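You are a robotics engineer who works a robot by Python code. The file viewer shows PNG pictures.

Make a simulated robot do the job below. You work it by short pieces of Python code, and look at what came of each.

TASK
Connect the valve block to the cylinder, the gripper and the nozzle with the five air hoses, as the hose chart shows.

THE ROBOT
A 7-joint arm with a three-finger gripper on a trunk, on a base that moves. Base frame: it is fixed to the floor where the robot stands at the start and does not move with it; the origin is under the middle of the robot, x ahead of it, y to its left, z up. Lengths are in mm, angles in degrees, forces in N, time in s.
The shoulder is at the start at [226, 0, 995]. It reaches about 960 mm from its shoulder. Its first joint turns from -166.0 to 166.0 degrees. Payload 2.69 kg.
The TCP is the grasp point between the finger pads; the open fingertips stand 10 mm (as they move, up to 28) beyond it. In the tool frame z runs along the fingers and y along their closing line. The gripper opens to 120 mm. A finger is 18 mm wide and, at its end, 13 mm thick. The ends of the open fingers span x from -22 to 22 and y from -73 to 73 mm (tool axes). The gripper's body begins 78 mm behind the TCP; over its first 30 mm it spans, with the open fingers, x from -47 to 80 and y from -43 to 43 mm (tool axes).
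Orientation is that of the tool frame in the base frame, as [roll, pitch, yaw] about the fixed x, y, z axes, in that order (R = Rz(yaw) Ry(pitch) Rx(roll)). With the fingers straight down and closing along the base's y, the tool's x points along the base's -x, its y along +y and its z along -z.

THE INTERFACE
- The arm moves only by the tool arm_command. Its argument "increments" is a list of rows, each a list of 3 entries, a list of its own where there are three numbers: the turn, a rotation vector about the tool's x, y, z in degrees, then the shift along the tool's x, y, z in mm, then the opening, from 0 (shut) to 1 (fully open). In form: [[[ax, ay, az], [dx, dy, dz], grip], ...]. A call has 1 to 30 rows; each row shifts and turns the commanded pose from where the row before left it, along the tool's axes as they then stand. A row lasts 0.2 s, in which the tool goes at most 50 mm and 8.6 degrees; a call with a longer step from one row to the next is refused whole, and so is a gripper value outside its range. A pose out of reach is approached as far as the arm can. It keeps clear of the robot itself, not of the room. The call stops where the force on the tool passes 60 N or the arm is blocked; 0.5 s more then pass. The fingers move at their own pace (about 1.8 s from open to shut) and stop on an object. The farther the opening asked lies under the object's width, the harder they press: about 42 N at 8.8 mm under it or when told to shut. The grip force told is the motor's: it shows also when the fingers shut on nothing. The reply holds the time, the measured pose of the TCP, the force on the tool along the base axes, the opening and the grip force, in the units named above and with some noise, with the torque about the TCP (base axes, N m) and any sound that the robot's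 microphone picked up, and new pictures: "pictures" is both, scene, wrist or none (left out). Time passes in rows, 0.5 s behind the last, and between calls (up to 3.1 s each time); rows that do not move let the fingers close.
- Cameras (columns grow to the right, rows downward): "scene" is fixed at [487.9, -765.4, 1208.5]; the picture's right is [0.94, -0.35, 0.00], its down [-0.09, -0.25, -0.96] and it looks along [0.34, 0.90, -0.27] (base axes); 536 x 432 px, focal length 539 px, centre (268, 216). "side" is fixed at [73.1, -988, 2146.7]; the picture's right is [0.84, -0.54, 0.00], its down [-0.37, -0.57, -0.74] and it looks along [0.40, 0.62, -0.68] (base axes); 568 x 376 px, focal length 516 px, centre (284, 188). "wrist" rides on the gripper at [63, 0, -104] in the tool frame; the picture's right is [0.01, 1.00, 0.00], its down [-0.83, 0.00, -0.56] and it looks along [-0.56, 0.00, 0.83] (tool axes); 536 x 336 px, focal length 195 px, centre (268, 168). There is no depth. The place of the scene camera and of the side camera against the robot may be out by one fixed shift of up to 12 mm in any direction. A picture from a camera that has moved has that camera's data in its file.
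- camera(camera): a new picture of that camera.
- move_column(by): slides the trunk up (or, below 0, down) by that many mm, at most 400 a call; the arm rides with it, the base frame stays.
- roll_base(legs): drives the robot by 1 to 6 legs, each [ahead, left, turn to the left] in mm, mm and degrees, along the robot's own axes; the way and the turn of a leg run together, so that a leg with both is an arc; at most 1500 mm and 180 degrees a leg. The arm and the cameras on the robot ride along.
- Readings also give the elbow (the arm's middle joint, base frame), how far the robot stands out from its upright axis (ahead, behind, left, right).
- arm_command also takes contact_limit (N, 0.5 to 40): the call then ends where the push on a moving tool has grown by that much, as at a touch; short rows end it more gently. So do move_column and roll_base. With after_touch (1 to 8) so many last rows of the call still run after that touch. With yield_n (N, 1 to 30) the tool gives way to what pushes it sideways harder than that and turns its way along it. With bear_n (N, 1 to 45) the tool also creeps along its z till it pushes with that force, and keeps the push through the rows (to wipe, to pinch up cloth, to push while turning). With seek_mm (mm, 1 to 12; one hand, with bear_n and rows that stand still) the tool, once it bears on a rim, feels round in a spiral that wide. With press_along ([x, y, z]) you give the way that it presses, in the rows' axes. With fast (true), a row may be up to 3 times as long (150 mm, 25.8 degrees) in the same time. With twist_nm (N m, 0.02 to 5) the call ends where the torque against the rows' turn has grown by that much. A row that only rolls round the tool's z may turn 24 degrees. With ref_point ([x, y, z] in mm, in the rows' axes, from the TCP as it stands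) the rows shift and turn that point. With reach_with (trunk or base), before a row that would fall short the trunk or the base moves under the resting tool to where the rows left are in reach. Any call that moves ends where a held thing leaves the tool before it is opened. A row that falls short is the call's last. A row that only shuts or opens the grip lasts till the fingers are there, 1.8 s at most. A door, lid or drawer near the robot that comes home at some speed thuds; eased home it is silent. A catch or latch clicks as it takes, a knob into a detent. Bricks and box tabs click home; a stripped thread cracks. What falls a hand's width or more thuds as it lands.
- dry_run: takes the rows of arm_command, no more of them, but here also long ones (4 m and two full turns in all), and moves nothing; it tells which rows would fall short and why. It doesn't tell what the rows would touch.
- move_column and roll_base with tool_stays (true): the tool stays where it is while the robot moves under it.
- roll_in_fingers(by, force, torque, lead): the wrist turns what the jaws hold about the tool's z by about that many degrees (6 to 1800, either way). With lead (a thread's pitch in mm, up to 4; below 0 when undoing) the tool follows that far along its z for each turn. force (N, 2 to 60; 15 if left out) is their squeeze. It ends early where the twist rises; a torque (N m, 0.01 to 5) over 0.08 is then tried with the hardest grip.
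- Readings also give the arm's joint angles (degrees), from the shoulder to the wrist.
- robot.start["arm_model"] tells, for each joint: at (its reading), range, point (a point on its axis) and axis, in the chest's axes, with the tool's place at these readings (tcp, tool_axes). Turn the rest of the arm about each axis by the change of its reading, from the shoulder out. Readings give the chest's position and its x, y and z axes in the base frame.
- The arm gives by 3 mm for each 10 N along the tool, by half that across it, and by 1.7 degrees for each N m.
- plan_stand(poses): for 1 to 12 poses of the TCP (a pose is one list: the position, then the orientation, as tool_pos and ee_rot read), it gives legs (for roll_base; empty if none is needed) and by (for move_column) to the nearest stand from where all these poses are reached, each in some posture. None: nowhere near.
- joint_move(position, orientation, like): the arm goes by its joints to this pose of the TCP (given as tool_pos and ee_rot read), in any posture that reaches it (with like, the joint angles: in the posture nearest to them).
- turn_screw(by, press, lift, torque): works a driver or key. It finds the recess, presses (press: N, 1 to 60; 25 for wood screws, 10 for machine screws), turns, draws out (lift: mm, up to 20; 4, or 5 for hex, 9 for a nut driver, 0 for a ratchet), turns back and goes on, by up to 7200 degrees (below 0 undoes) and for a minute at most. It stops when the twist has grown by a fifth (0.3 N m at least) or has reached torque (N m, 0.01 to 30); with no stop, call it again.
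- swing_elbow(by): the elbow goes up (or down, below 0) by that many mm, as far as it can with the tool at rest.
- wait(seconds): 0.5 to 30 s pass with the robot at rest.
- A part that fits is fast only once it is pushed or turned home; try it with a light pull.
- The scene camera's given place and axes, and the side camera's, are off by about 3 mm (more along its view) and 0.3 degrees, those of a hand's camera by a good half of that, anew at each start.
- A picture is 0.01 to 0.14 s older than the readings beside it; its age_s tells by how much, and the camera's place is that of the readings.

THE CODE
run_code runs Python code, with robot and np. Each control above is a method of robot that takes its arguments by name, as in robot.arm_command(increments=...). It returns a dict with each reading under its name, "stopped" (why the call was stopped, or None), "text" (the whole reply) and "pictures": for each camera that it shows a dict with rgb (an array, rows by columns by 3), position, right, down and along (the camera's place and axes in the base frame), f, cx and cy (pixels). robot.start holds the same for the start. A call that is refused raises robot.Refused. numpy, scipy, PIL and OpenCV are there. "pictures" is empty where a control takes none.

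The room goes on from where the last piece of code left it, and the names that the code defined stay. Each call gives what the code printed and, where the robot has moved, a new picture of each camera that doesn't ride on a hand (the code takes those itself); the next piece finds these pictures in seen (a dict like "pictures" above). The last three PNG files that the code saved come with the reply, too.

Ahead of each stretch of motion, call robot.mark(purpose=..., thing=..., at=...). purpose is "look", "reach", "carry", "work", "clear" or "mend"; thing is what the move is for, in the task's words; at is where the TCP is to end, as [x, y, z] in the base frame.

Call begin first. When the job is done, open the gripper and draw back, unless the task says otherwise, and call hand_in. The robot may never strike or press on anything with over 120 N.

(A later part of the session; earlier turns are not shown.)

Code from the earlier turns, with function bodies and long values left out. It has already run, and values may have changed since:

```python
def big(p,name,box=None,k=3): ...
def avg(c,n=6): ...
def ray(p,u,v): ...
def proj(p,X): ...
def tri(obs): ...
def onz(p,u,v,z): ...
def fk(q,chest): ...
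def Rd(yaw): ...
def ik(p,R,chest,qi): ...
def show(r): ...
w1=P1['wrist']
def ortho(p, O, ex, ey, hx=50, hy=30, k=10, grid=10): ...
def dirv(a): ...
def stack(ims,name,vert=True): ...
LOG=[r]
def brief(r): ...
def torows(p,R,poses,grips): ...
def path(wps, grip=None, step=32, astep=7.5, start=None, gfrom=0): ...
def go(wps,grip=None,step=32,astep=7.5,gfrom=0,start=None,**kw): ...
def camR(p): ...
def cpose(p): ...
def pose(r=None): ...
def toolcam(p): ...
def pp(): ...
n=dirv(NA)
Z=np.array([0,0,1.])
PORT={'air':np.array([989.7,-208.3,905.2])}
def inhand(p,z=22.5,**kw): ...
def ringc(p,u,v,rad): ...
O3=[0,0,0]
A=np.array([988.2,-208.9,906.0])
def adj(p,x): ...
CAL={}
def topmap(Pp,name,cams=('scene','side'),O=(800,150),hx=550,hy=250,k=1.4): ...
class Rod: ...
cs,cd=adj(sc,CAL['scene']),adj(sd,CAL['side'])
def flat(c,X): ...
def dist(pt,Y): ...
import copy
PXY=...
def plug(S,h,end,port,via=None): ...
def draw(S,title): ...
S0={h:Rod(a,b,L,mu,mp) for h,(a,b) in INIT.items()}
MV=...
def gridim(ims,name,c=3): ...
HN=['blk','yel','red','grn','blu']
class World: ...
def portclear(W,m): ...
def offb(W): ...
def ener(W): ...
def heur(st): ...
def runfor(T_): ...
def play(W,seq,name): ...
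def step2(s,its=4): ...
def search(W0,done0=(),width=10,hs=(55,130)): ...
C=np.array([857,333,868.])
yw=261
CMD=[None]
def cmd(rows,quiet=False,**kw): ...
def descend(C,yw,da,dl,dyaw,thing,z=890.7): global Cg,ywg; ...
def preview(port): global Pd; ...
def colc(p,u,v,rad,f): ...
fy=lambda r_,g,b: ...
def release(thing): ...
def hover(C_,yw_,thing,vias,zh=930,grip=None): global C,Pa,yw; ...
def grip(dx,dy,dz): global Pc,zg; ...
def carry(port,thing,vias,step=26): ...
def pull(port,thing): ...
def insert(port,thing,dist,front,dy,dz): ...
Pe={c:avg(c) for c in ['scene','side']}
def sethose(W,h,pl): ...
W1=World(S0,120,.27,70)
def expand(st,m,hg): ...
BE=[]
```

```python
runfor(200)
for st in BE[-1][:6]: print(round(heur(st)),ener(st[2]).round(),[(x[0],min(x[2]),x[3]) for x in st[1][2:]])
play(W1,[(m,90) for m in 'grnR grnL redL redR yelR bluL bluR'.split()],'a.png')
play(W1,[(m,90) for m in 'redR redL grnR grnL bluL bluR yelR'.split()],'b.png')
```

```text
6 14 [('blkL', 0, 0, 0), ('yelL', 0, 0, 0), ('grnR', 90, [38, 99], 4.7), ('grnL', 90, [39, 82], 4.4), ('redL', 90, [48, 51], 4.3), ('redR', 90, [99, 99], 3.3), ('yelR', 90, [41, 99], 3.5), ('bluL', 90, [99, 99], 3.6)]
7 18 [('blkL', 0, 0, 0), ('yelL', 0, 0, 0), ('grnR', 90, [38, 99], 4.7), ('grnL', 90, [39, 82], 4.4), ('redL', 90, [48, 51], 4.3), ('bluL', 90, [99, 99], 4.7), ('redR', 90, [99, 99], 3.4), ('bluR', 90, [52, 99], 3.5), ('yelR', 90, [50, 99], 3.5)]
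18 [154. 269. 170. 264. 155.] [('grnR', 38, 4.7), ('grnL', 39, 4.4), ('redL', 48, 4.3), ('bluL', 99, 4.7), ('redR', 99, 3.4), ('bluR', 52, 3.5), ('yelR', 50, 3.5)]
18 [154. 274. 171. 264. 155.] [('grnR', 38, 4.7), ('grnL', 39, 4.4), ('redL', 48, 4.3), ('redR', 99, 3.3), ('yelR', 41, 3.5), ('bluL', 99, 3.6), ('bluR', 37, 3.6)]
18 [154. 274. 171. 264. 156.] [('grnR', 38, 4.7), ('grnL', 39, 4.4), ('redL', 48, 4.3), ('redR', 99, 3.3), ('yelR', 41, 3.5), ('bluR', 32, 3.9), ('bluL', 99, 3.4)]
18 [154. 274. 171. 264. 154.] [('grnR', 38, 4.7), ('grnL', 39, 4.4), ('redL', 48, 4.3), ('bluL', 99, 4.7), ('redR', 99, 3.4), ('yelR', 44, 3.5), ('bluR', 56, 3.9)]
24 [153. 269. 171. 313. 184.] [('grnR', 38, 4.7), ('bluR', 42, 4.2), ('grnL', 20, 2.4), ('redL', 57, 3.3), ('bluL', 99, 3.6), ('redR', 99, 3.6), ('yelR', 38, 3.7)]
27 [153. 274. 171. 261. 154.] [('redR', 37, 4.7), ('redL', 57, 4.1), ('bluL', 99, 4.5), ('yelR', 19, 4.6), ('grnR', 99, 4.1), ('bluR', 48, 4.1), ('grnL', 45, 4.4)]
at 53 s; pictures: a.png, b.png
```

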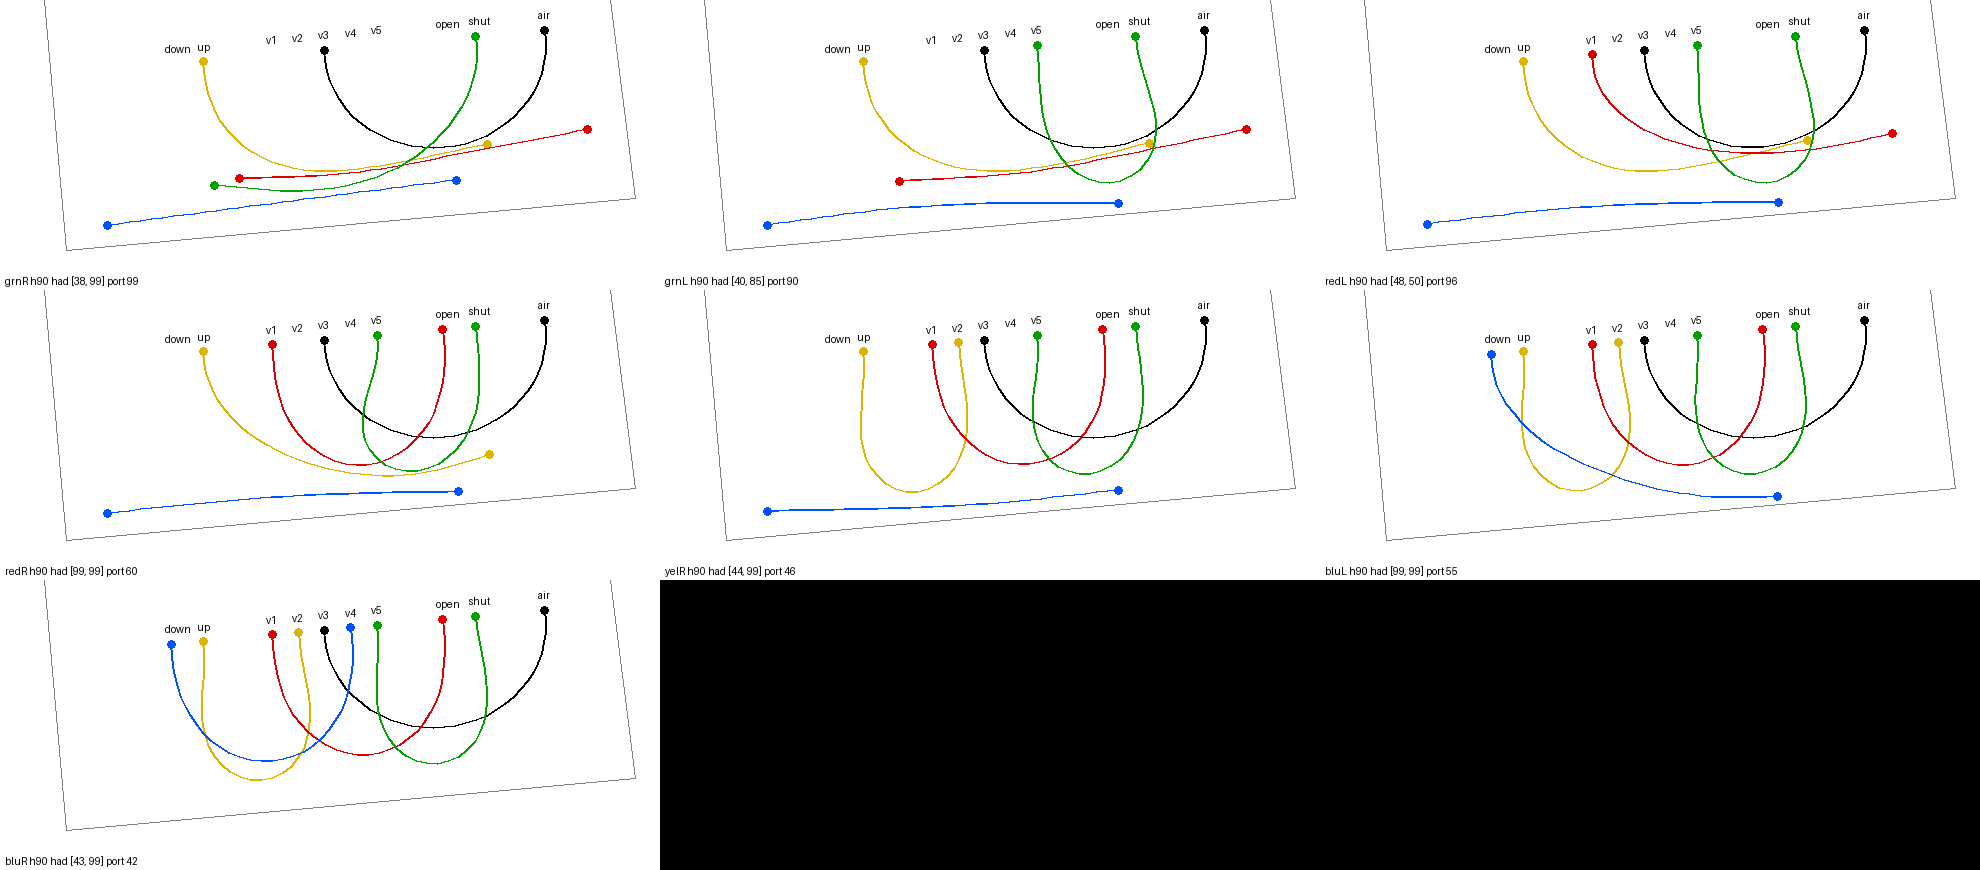

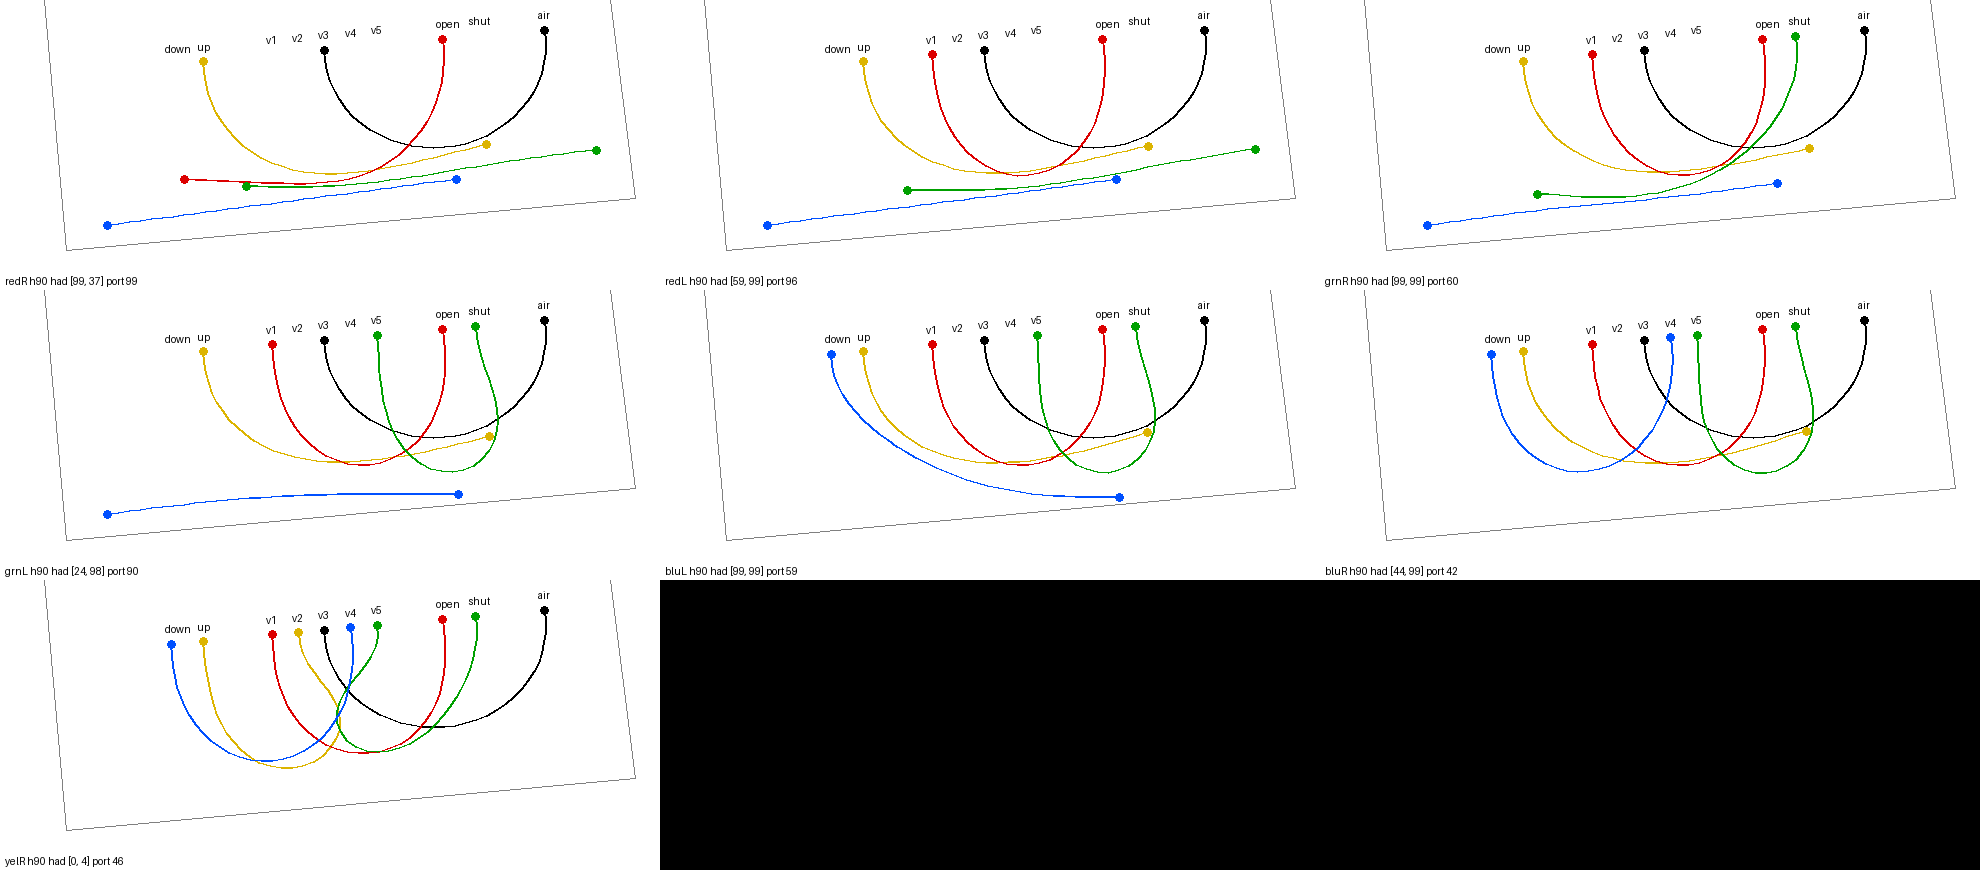

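```python
play(W1,[(m,90) for m in 'redR redL bluL yelR grnR bluR grnL'.split()],'a.png')
play(W1,[(m,90) for m in 'redR redL grnR yelR grnL bluL bluR'.split()],'b.png')
play(W1,[(m,90) for m in 'redR redL yelR grnR grnL bluL bluR'.split()],'c.png')
```

```text
at 53 s; pictures: a.png, b.png, c.png
```

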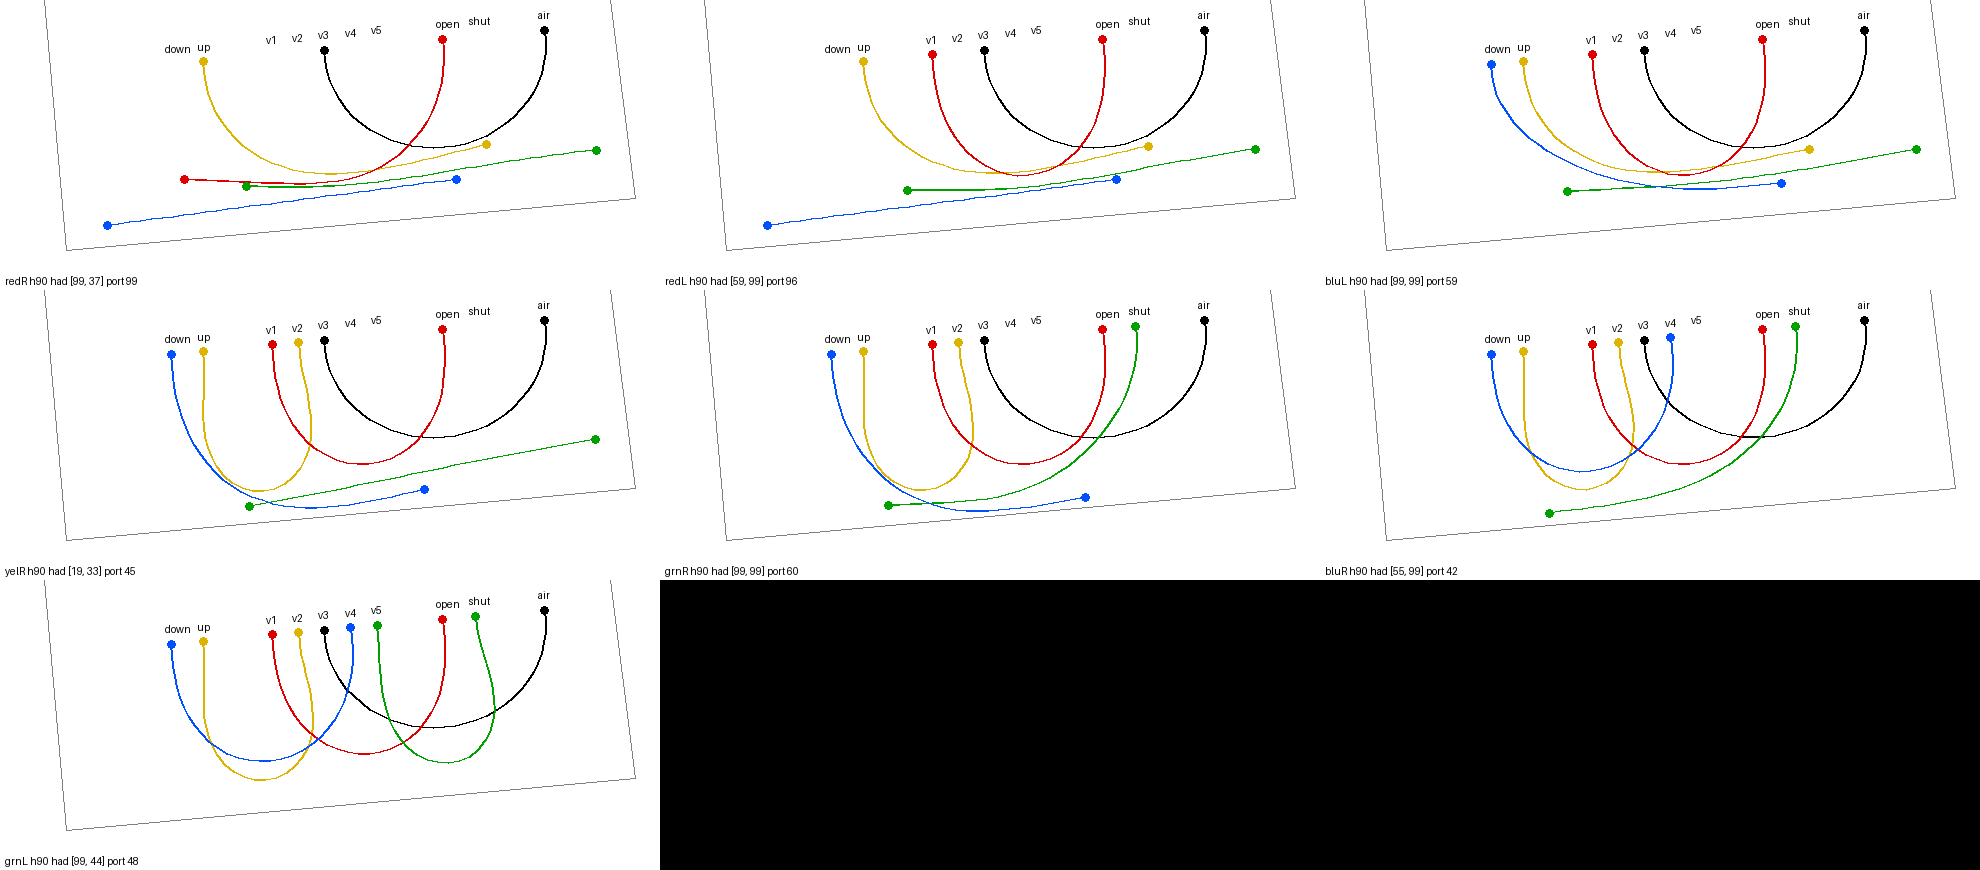

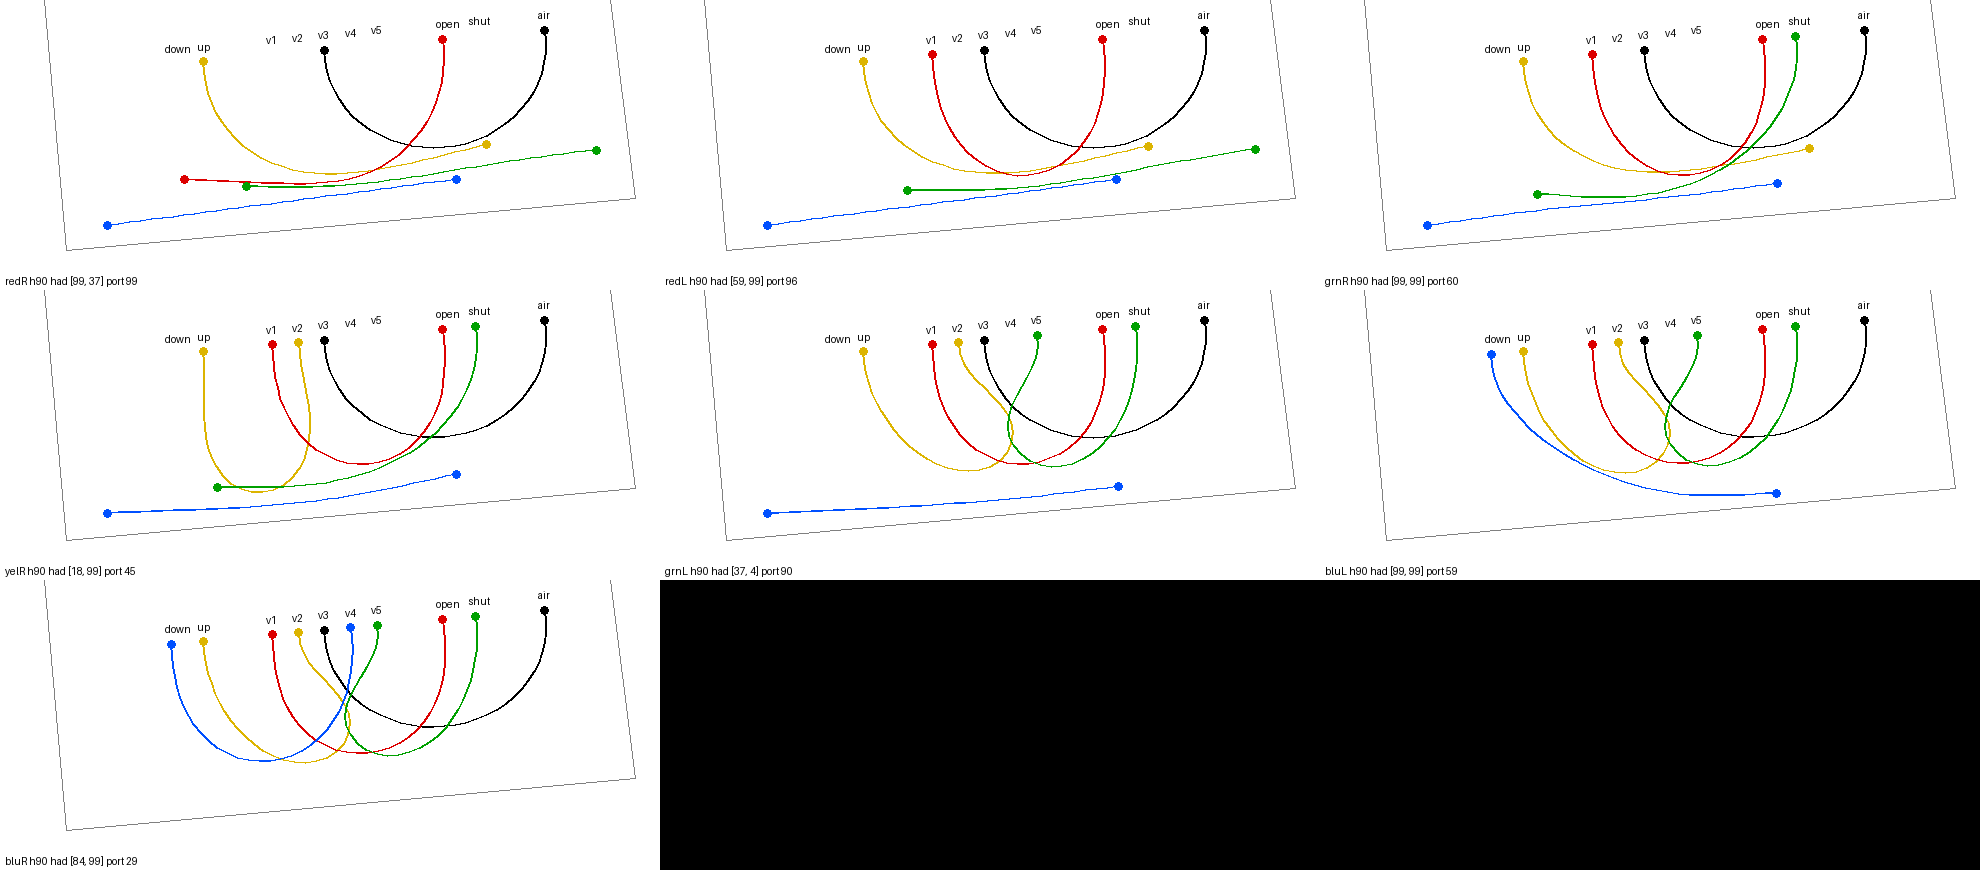

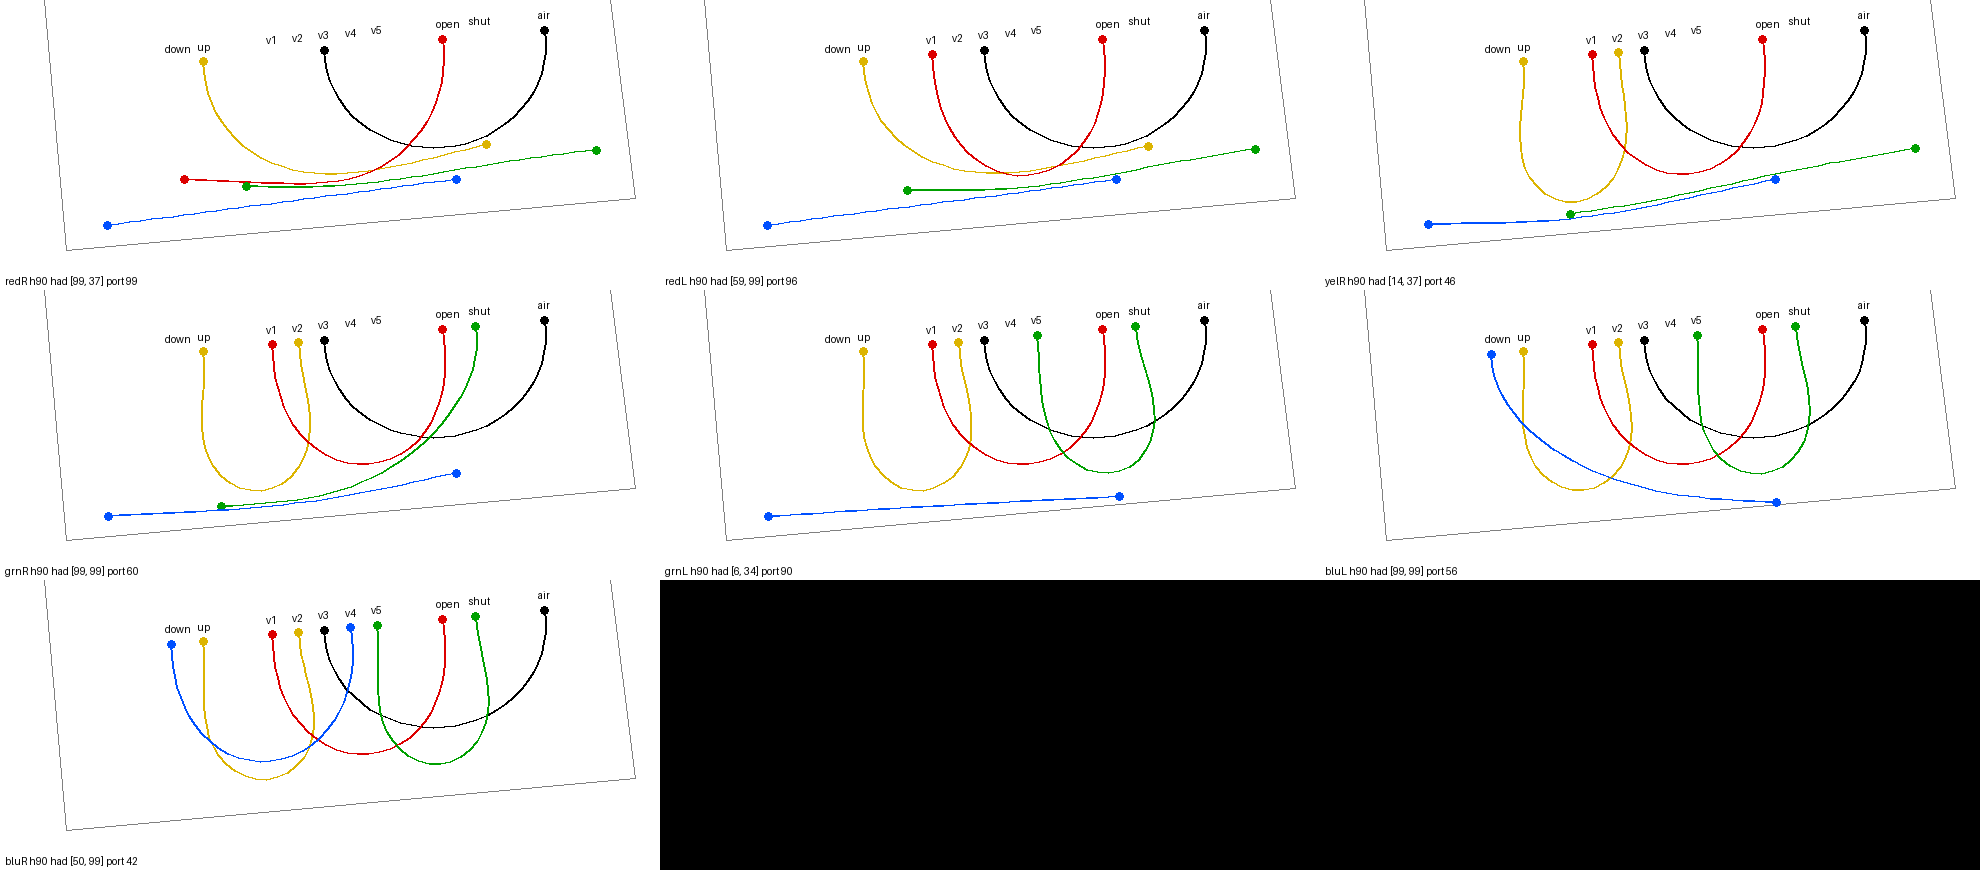

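```python
r=cmd([[O3,[0.9,0,0],0]])
def pull(port,thing):
    F=-np.array(LOG[-1]['ft_force'])@n;b=float(np.clip(F/4.2+4.0,2,9))
    robot.mark(purpose='work',thing='light pull on '+thing,at=(PORT[port]-25*n+22.5*Z).tolist())
    return cmd([[O3,[b/3,0,0],0]]*3+[[O3,O3,0]]*2)
release('yellow hose plug in cylinder UP')
hover((795,-288),96,'red hose, right plug',[((850,320,980),178),((795,-225,965),102)],zh=932)
```

```text
t 53.1 [909.4, 405.7, 927.1] [-179.9, -0.1, -175.1] F [6.3, 2.2, 0.4] M [0.06, -0.14, 0.1] open 14.0 41.8 q [11, 111, -89, 82, 111, -94, 66] ["joints allow a turn about the tool's z of: [110.0, -240.0]"]
t 58.7 [790.6, -277.8, 932.1] [180.0, 0.0, 95.9] F [-0.1, -0.4, -0.3] M [0.01, -0.02, 0.02] open 25.1 0.0 q [93, 104, -79, 90, 105, -101, 83] ["joints allow a turn about the tool's z of: [90.0, -250.0]"]
cam-pose [ 792.75 -274.98  933.99] [-179.95    0.08   95.82]
at 59 s; pictures: scene, side, a.png, b.png
```

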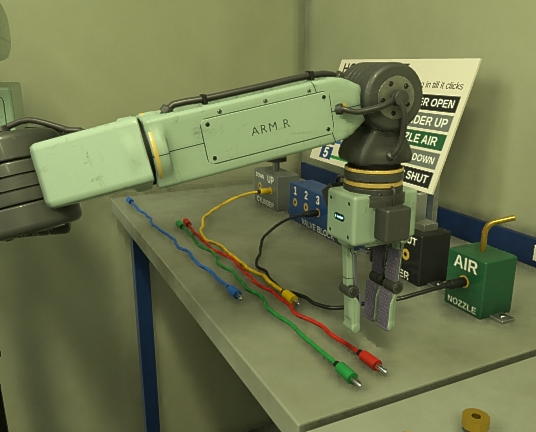

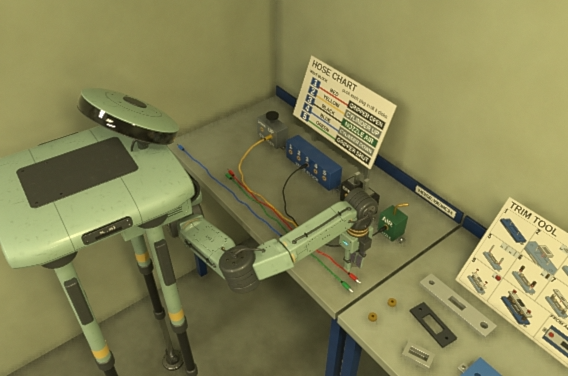

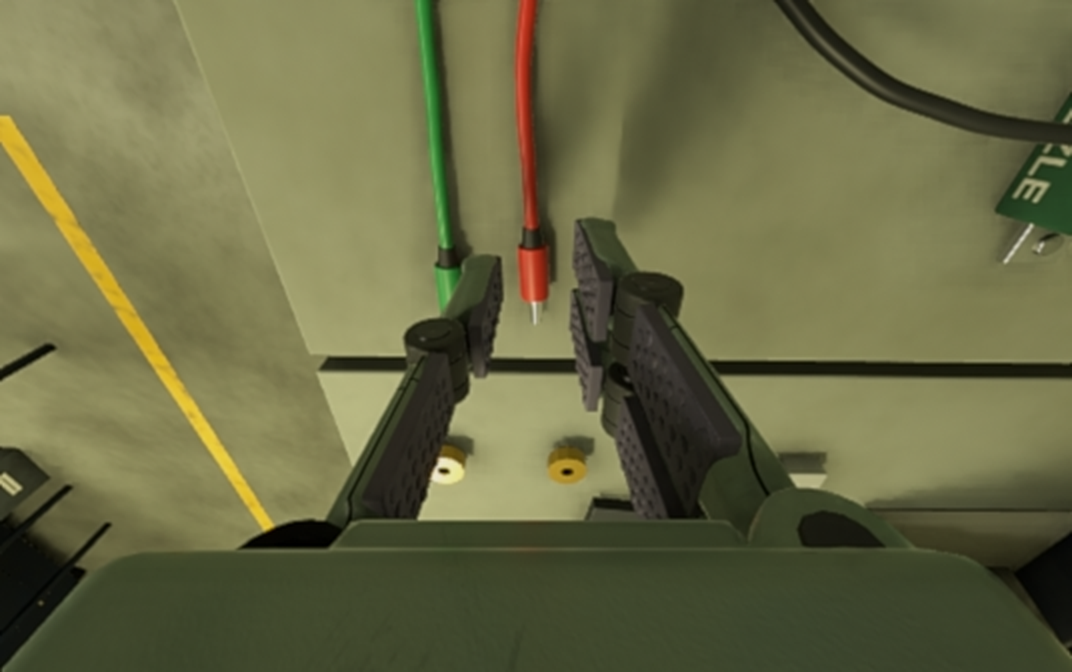

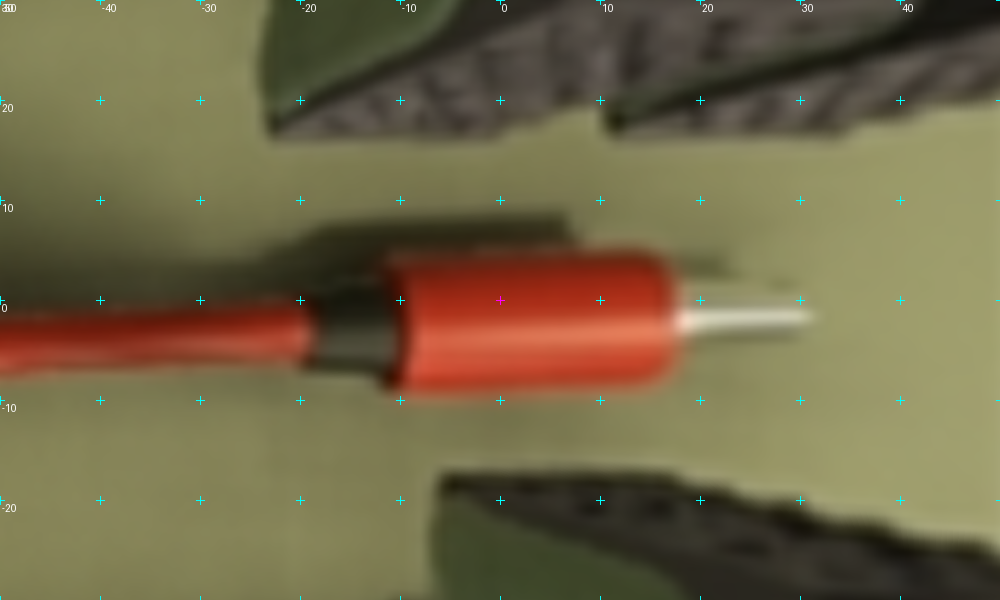

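```python
r=descend(C,yw,2.6,-2.2,2.8,'red hose, right plug')
Pb=avg('wrist');stack([inhand(Pb)],'a.png')
```

```text
target [ 791.4  -279.95  890.7 ] 98.8
t 60.9 [789.4, -283.2, 888.4] [179.7, 0.3, 98.9] F [-0.9, -0.6, 0.8] M [0.0, 0.03, 0.0] open 25.1 0.1 q [94, 100, -81, 92, 100, -98, 80] ["joints allow a turn about the tool's z of: [90.0, -250.0]"]
cam-pose [ 791.94 -281.34  888.73] [179.67   0.21  98.84]
at 61 s; pictures: scene, side, a.png
```

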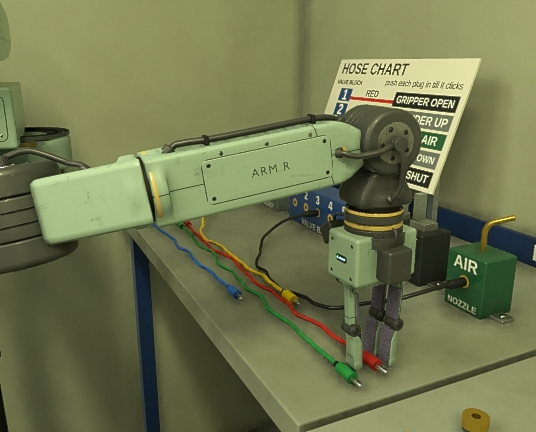

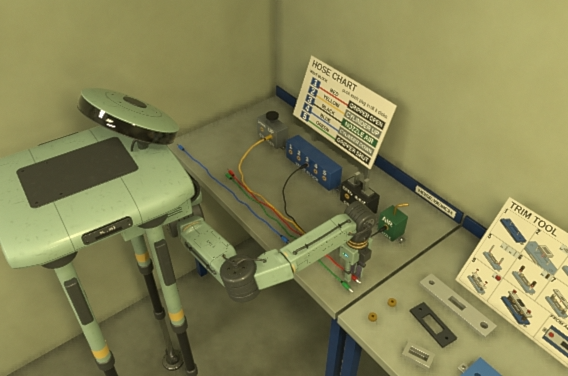

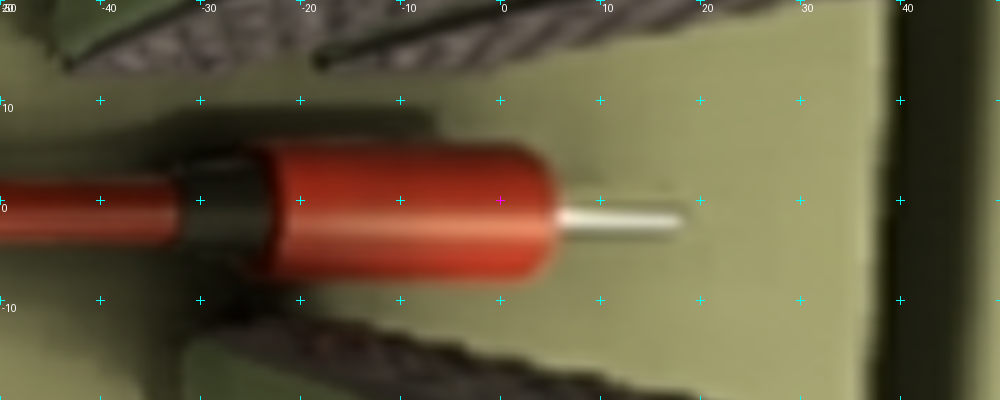

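```python
X,e=tri([(w1,1308/3,47/3),(cs,1253/3,586/3)]);print('jaw top corner',X,e,(X-A)@n)
grip(2.5,-1.3,-1.0)
carry('open','red hose plug to gripper OPEN',[((805,-262,945),108),((885,-85,962),165)],step=28)
```

```text
jaw top corner [ 966.38 -110.4  1007.61] [array([7.1, 5.1]), array([-2.9,  1.2])] -13.152142449423442
t 62.0 [788.0, -279.2, 889.6] [179.7, 0.4, 98.9] F [0.3, 0.6, -0.7] M [0.0, 0.02, 0.0] open 13.9 38.7 q [94, 100, -81, 93, 101, -98, 81] ["joints allow a turn about the tool's z of: [90.0, -250.0]"]
cam-pose [ 790.87 -279.5   890.08] [179.63   0.25  98.88]
t 65.6 [922.7, -30.5, 928.7] [179.8, 0.0, -175.3] F [0.4, 0.4, 0.3] M [0.01, -0.02, 0.02] open 13.9 41.1 q [65, 105, -79, 94, 106, -100, 27] ["joints allow a turn about the tool's z of: [150.0, -200.0]"]
cam-pose [923.46 -29.67 928.89] [ 179.87    0.08 -175.34]
at 66 s; pictures: scene, side, a.png, b.png
```

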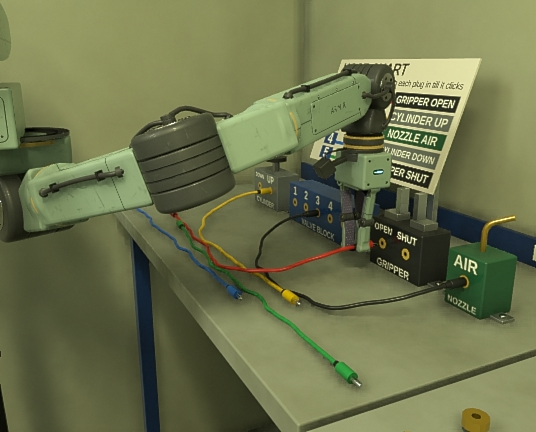

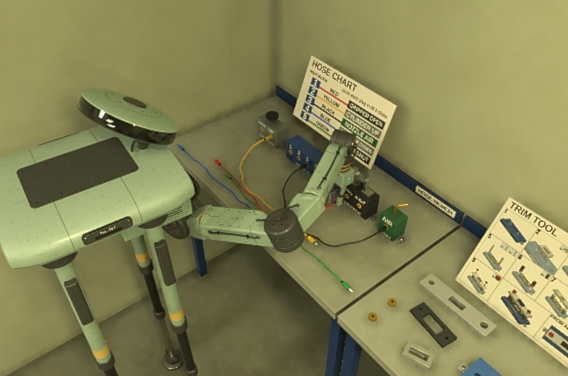

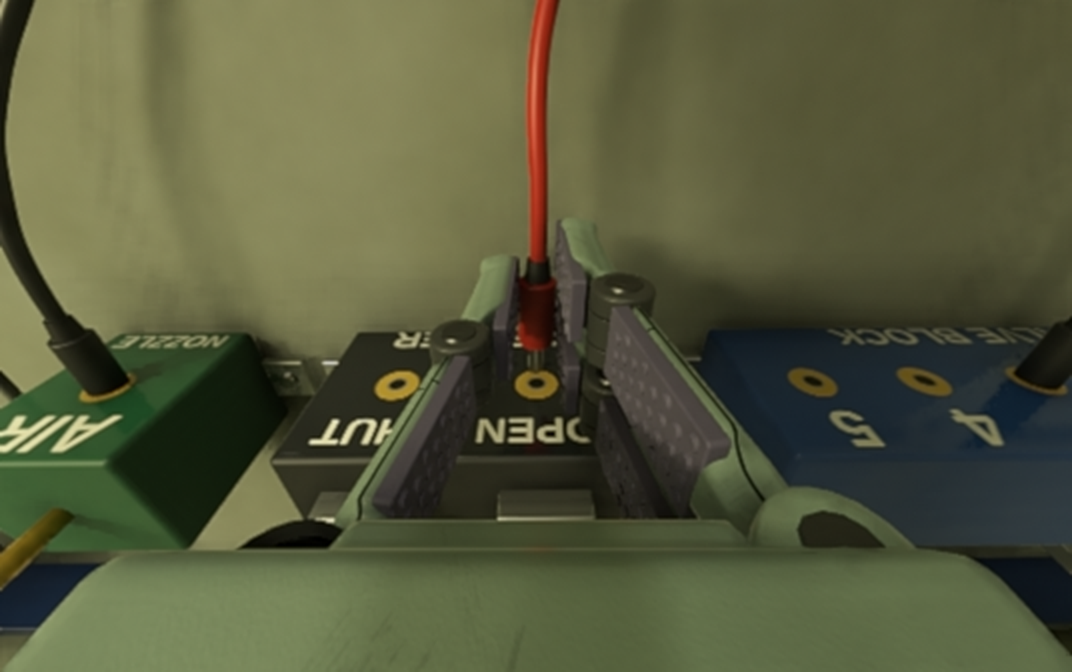

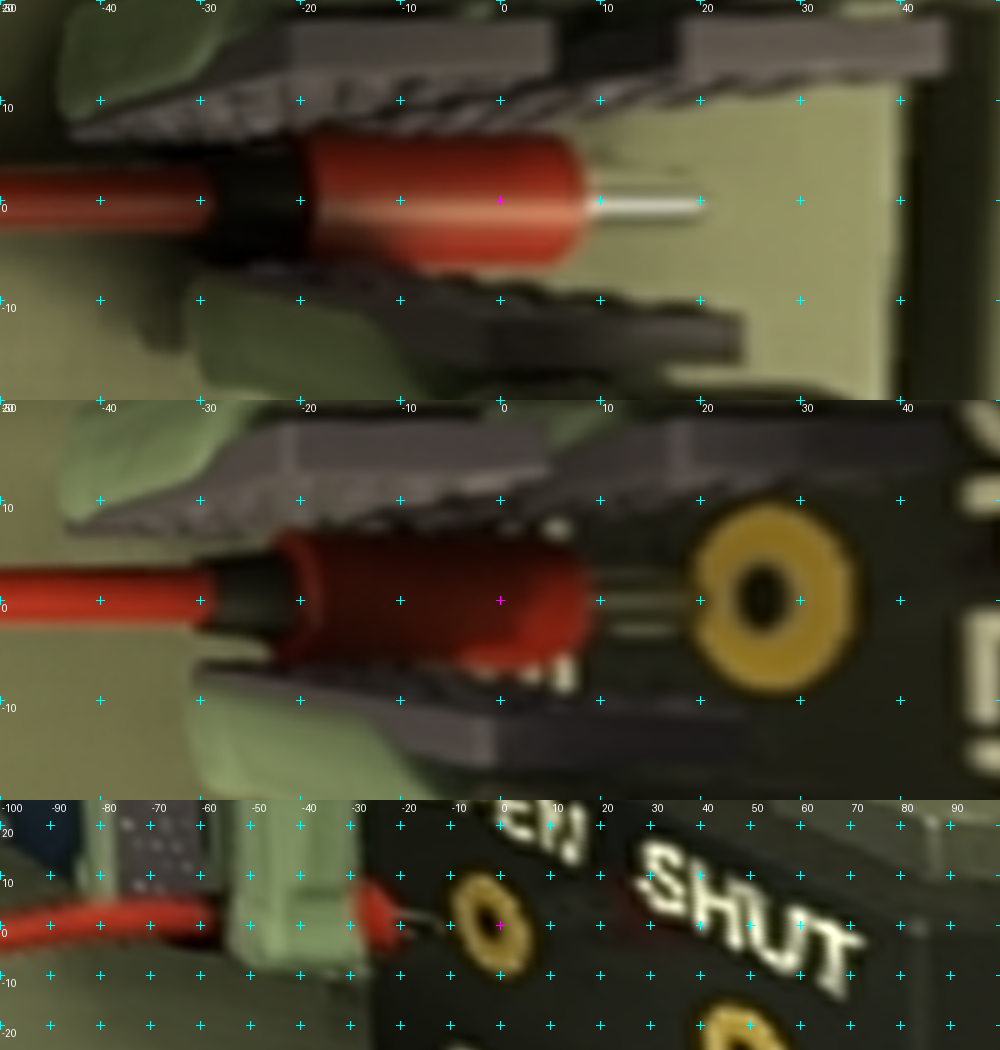

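```python
stack([ortho(adj(Pd['scene'],CAL['scene']),PORT['open']+60*Z,n,Z,hx=90,hy=80,k=6)],'a.png')
```

```text
at 66 s; pictures: a.png
```

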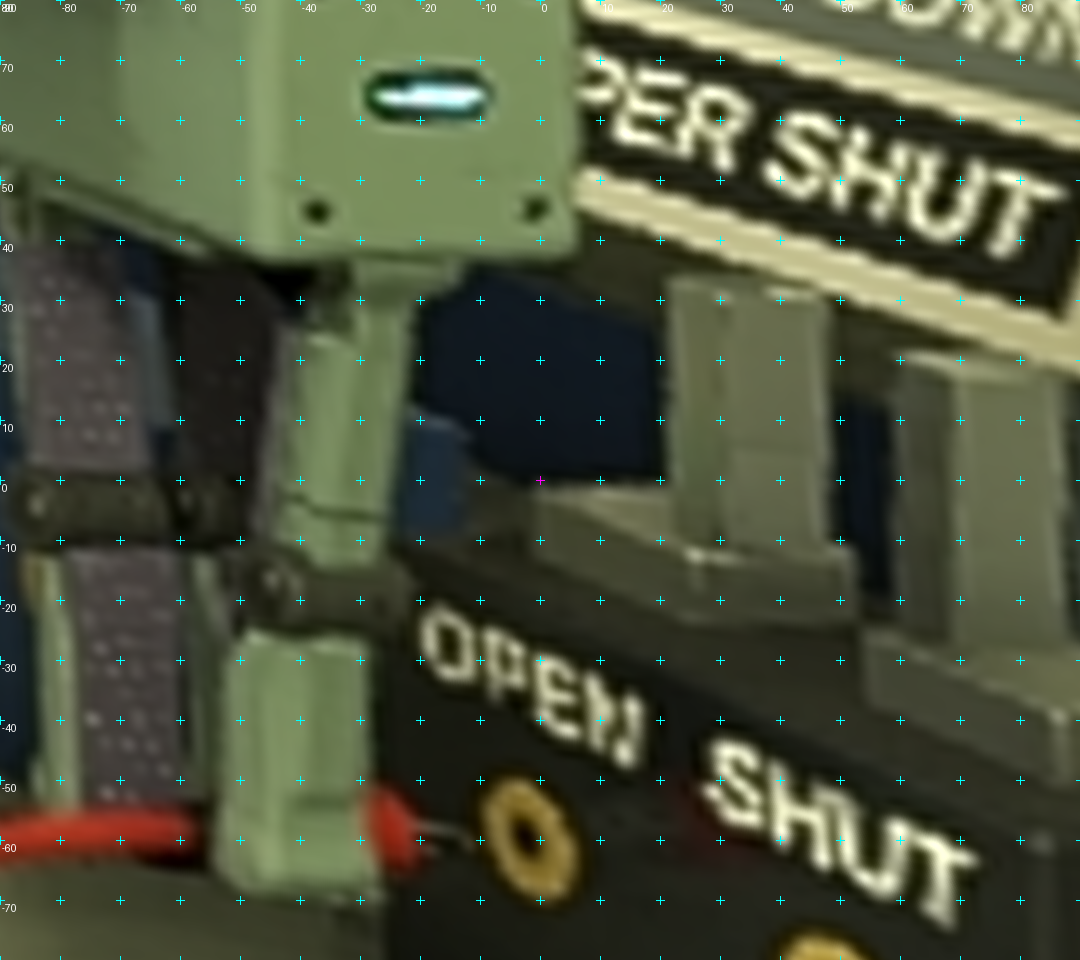

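```python
r=insert('open','red hose plug in gripper OPEN',26.5,7.9,0.3,1.3)
Pe={c:avg(c) for c in ['scene','side']};topmap(Pe,'b.png')
```

```text
t 68.0 [946.9, -28.8, 928.2] [180.0, -0.4, -174.8] F [-10.2, -2.4, 0.5] M [-0.03, 0.13, 0.0] open 13.9 41.8 q [60, 104, -80, 88, 104, -100, 25] ["joints allow a turn about the tool's z of: [150.0, -190.0]", 'heard: snap']
cam-pose [947.1  -26.25 929.04] [ 179.9    -0.43 -174.83]
t 69.1 [947.4, -27.7, 926.9] [-179.9, 0.5, -175.2] F [7.2, -2.1, -0.5] M [-0.12, -0.2, -0.05] open 13.9 41.8 q [61, 104, -80, 89, 104, -100, 26] ['mean force: [8.14, -2.34, -0.32]', "joints allow a turn about the tool's z of: [150.0, -200.0]"]
at 69 s; pictures: scene, side, a.png, b.png
```

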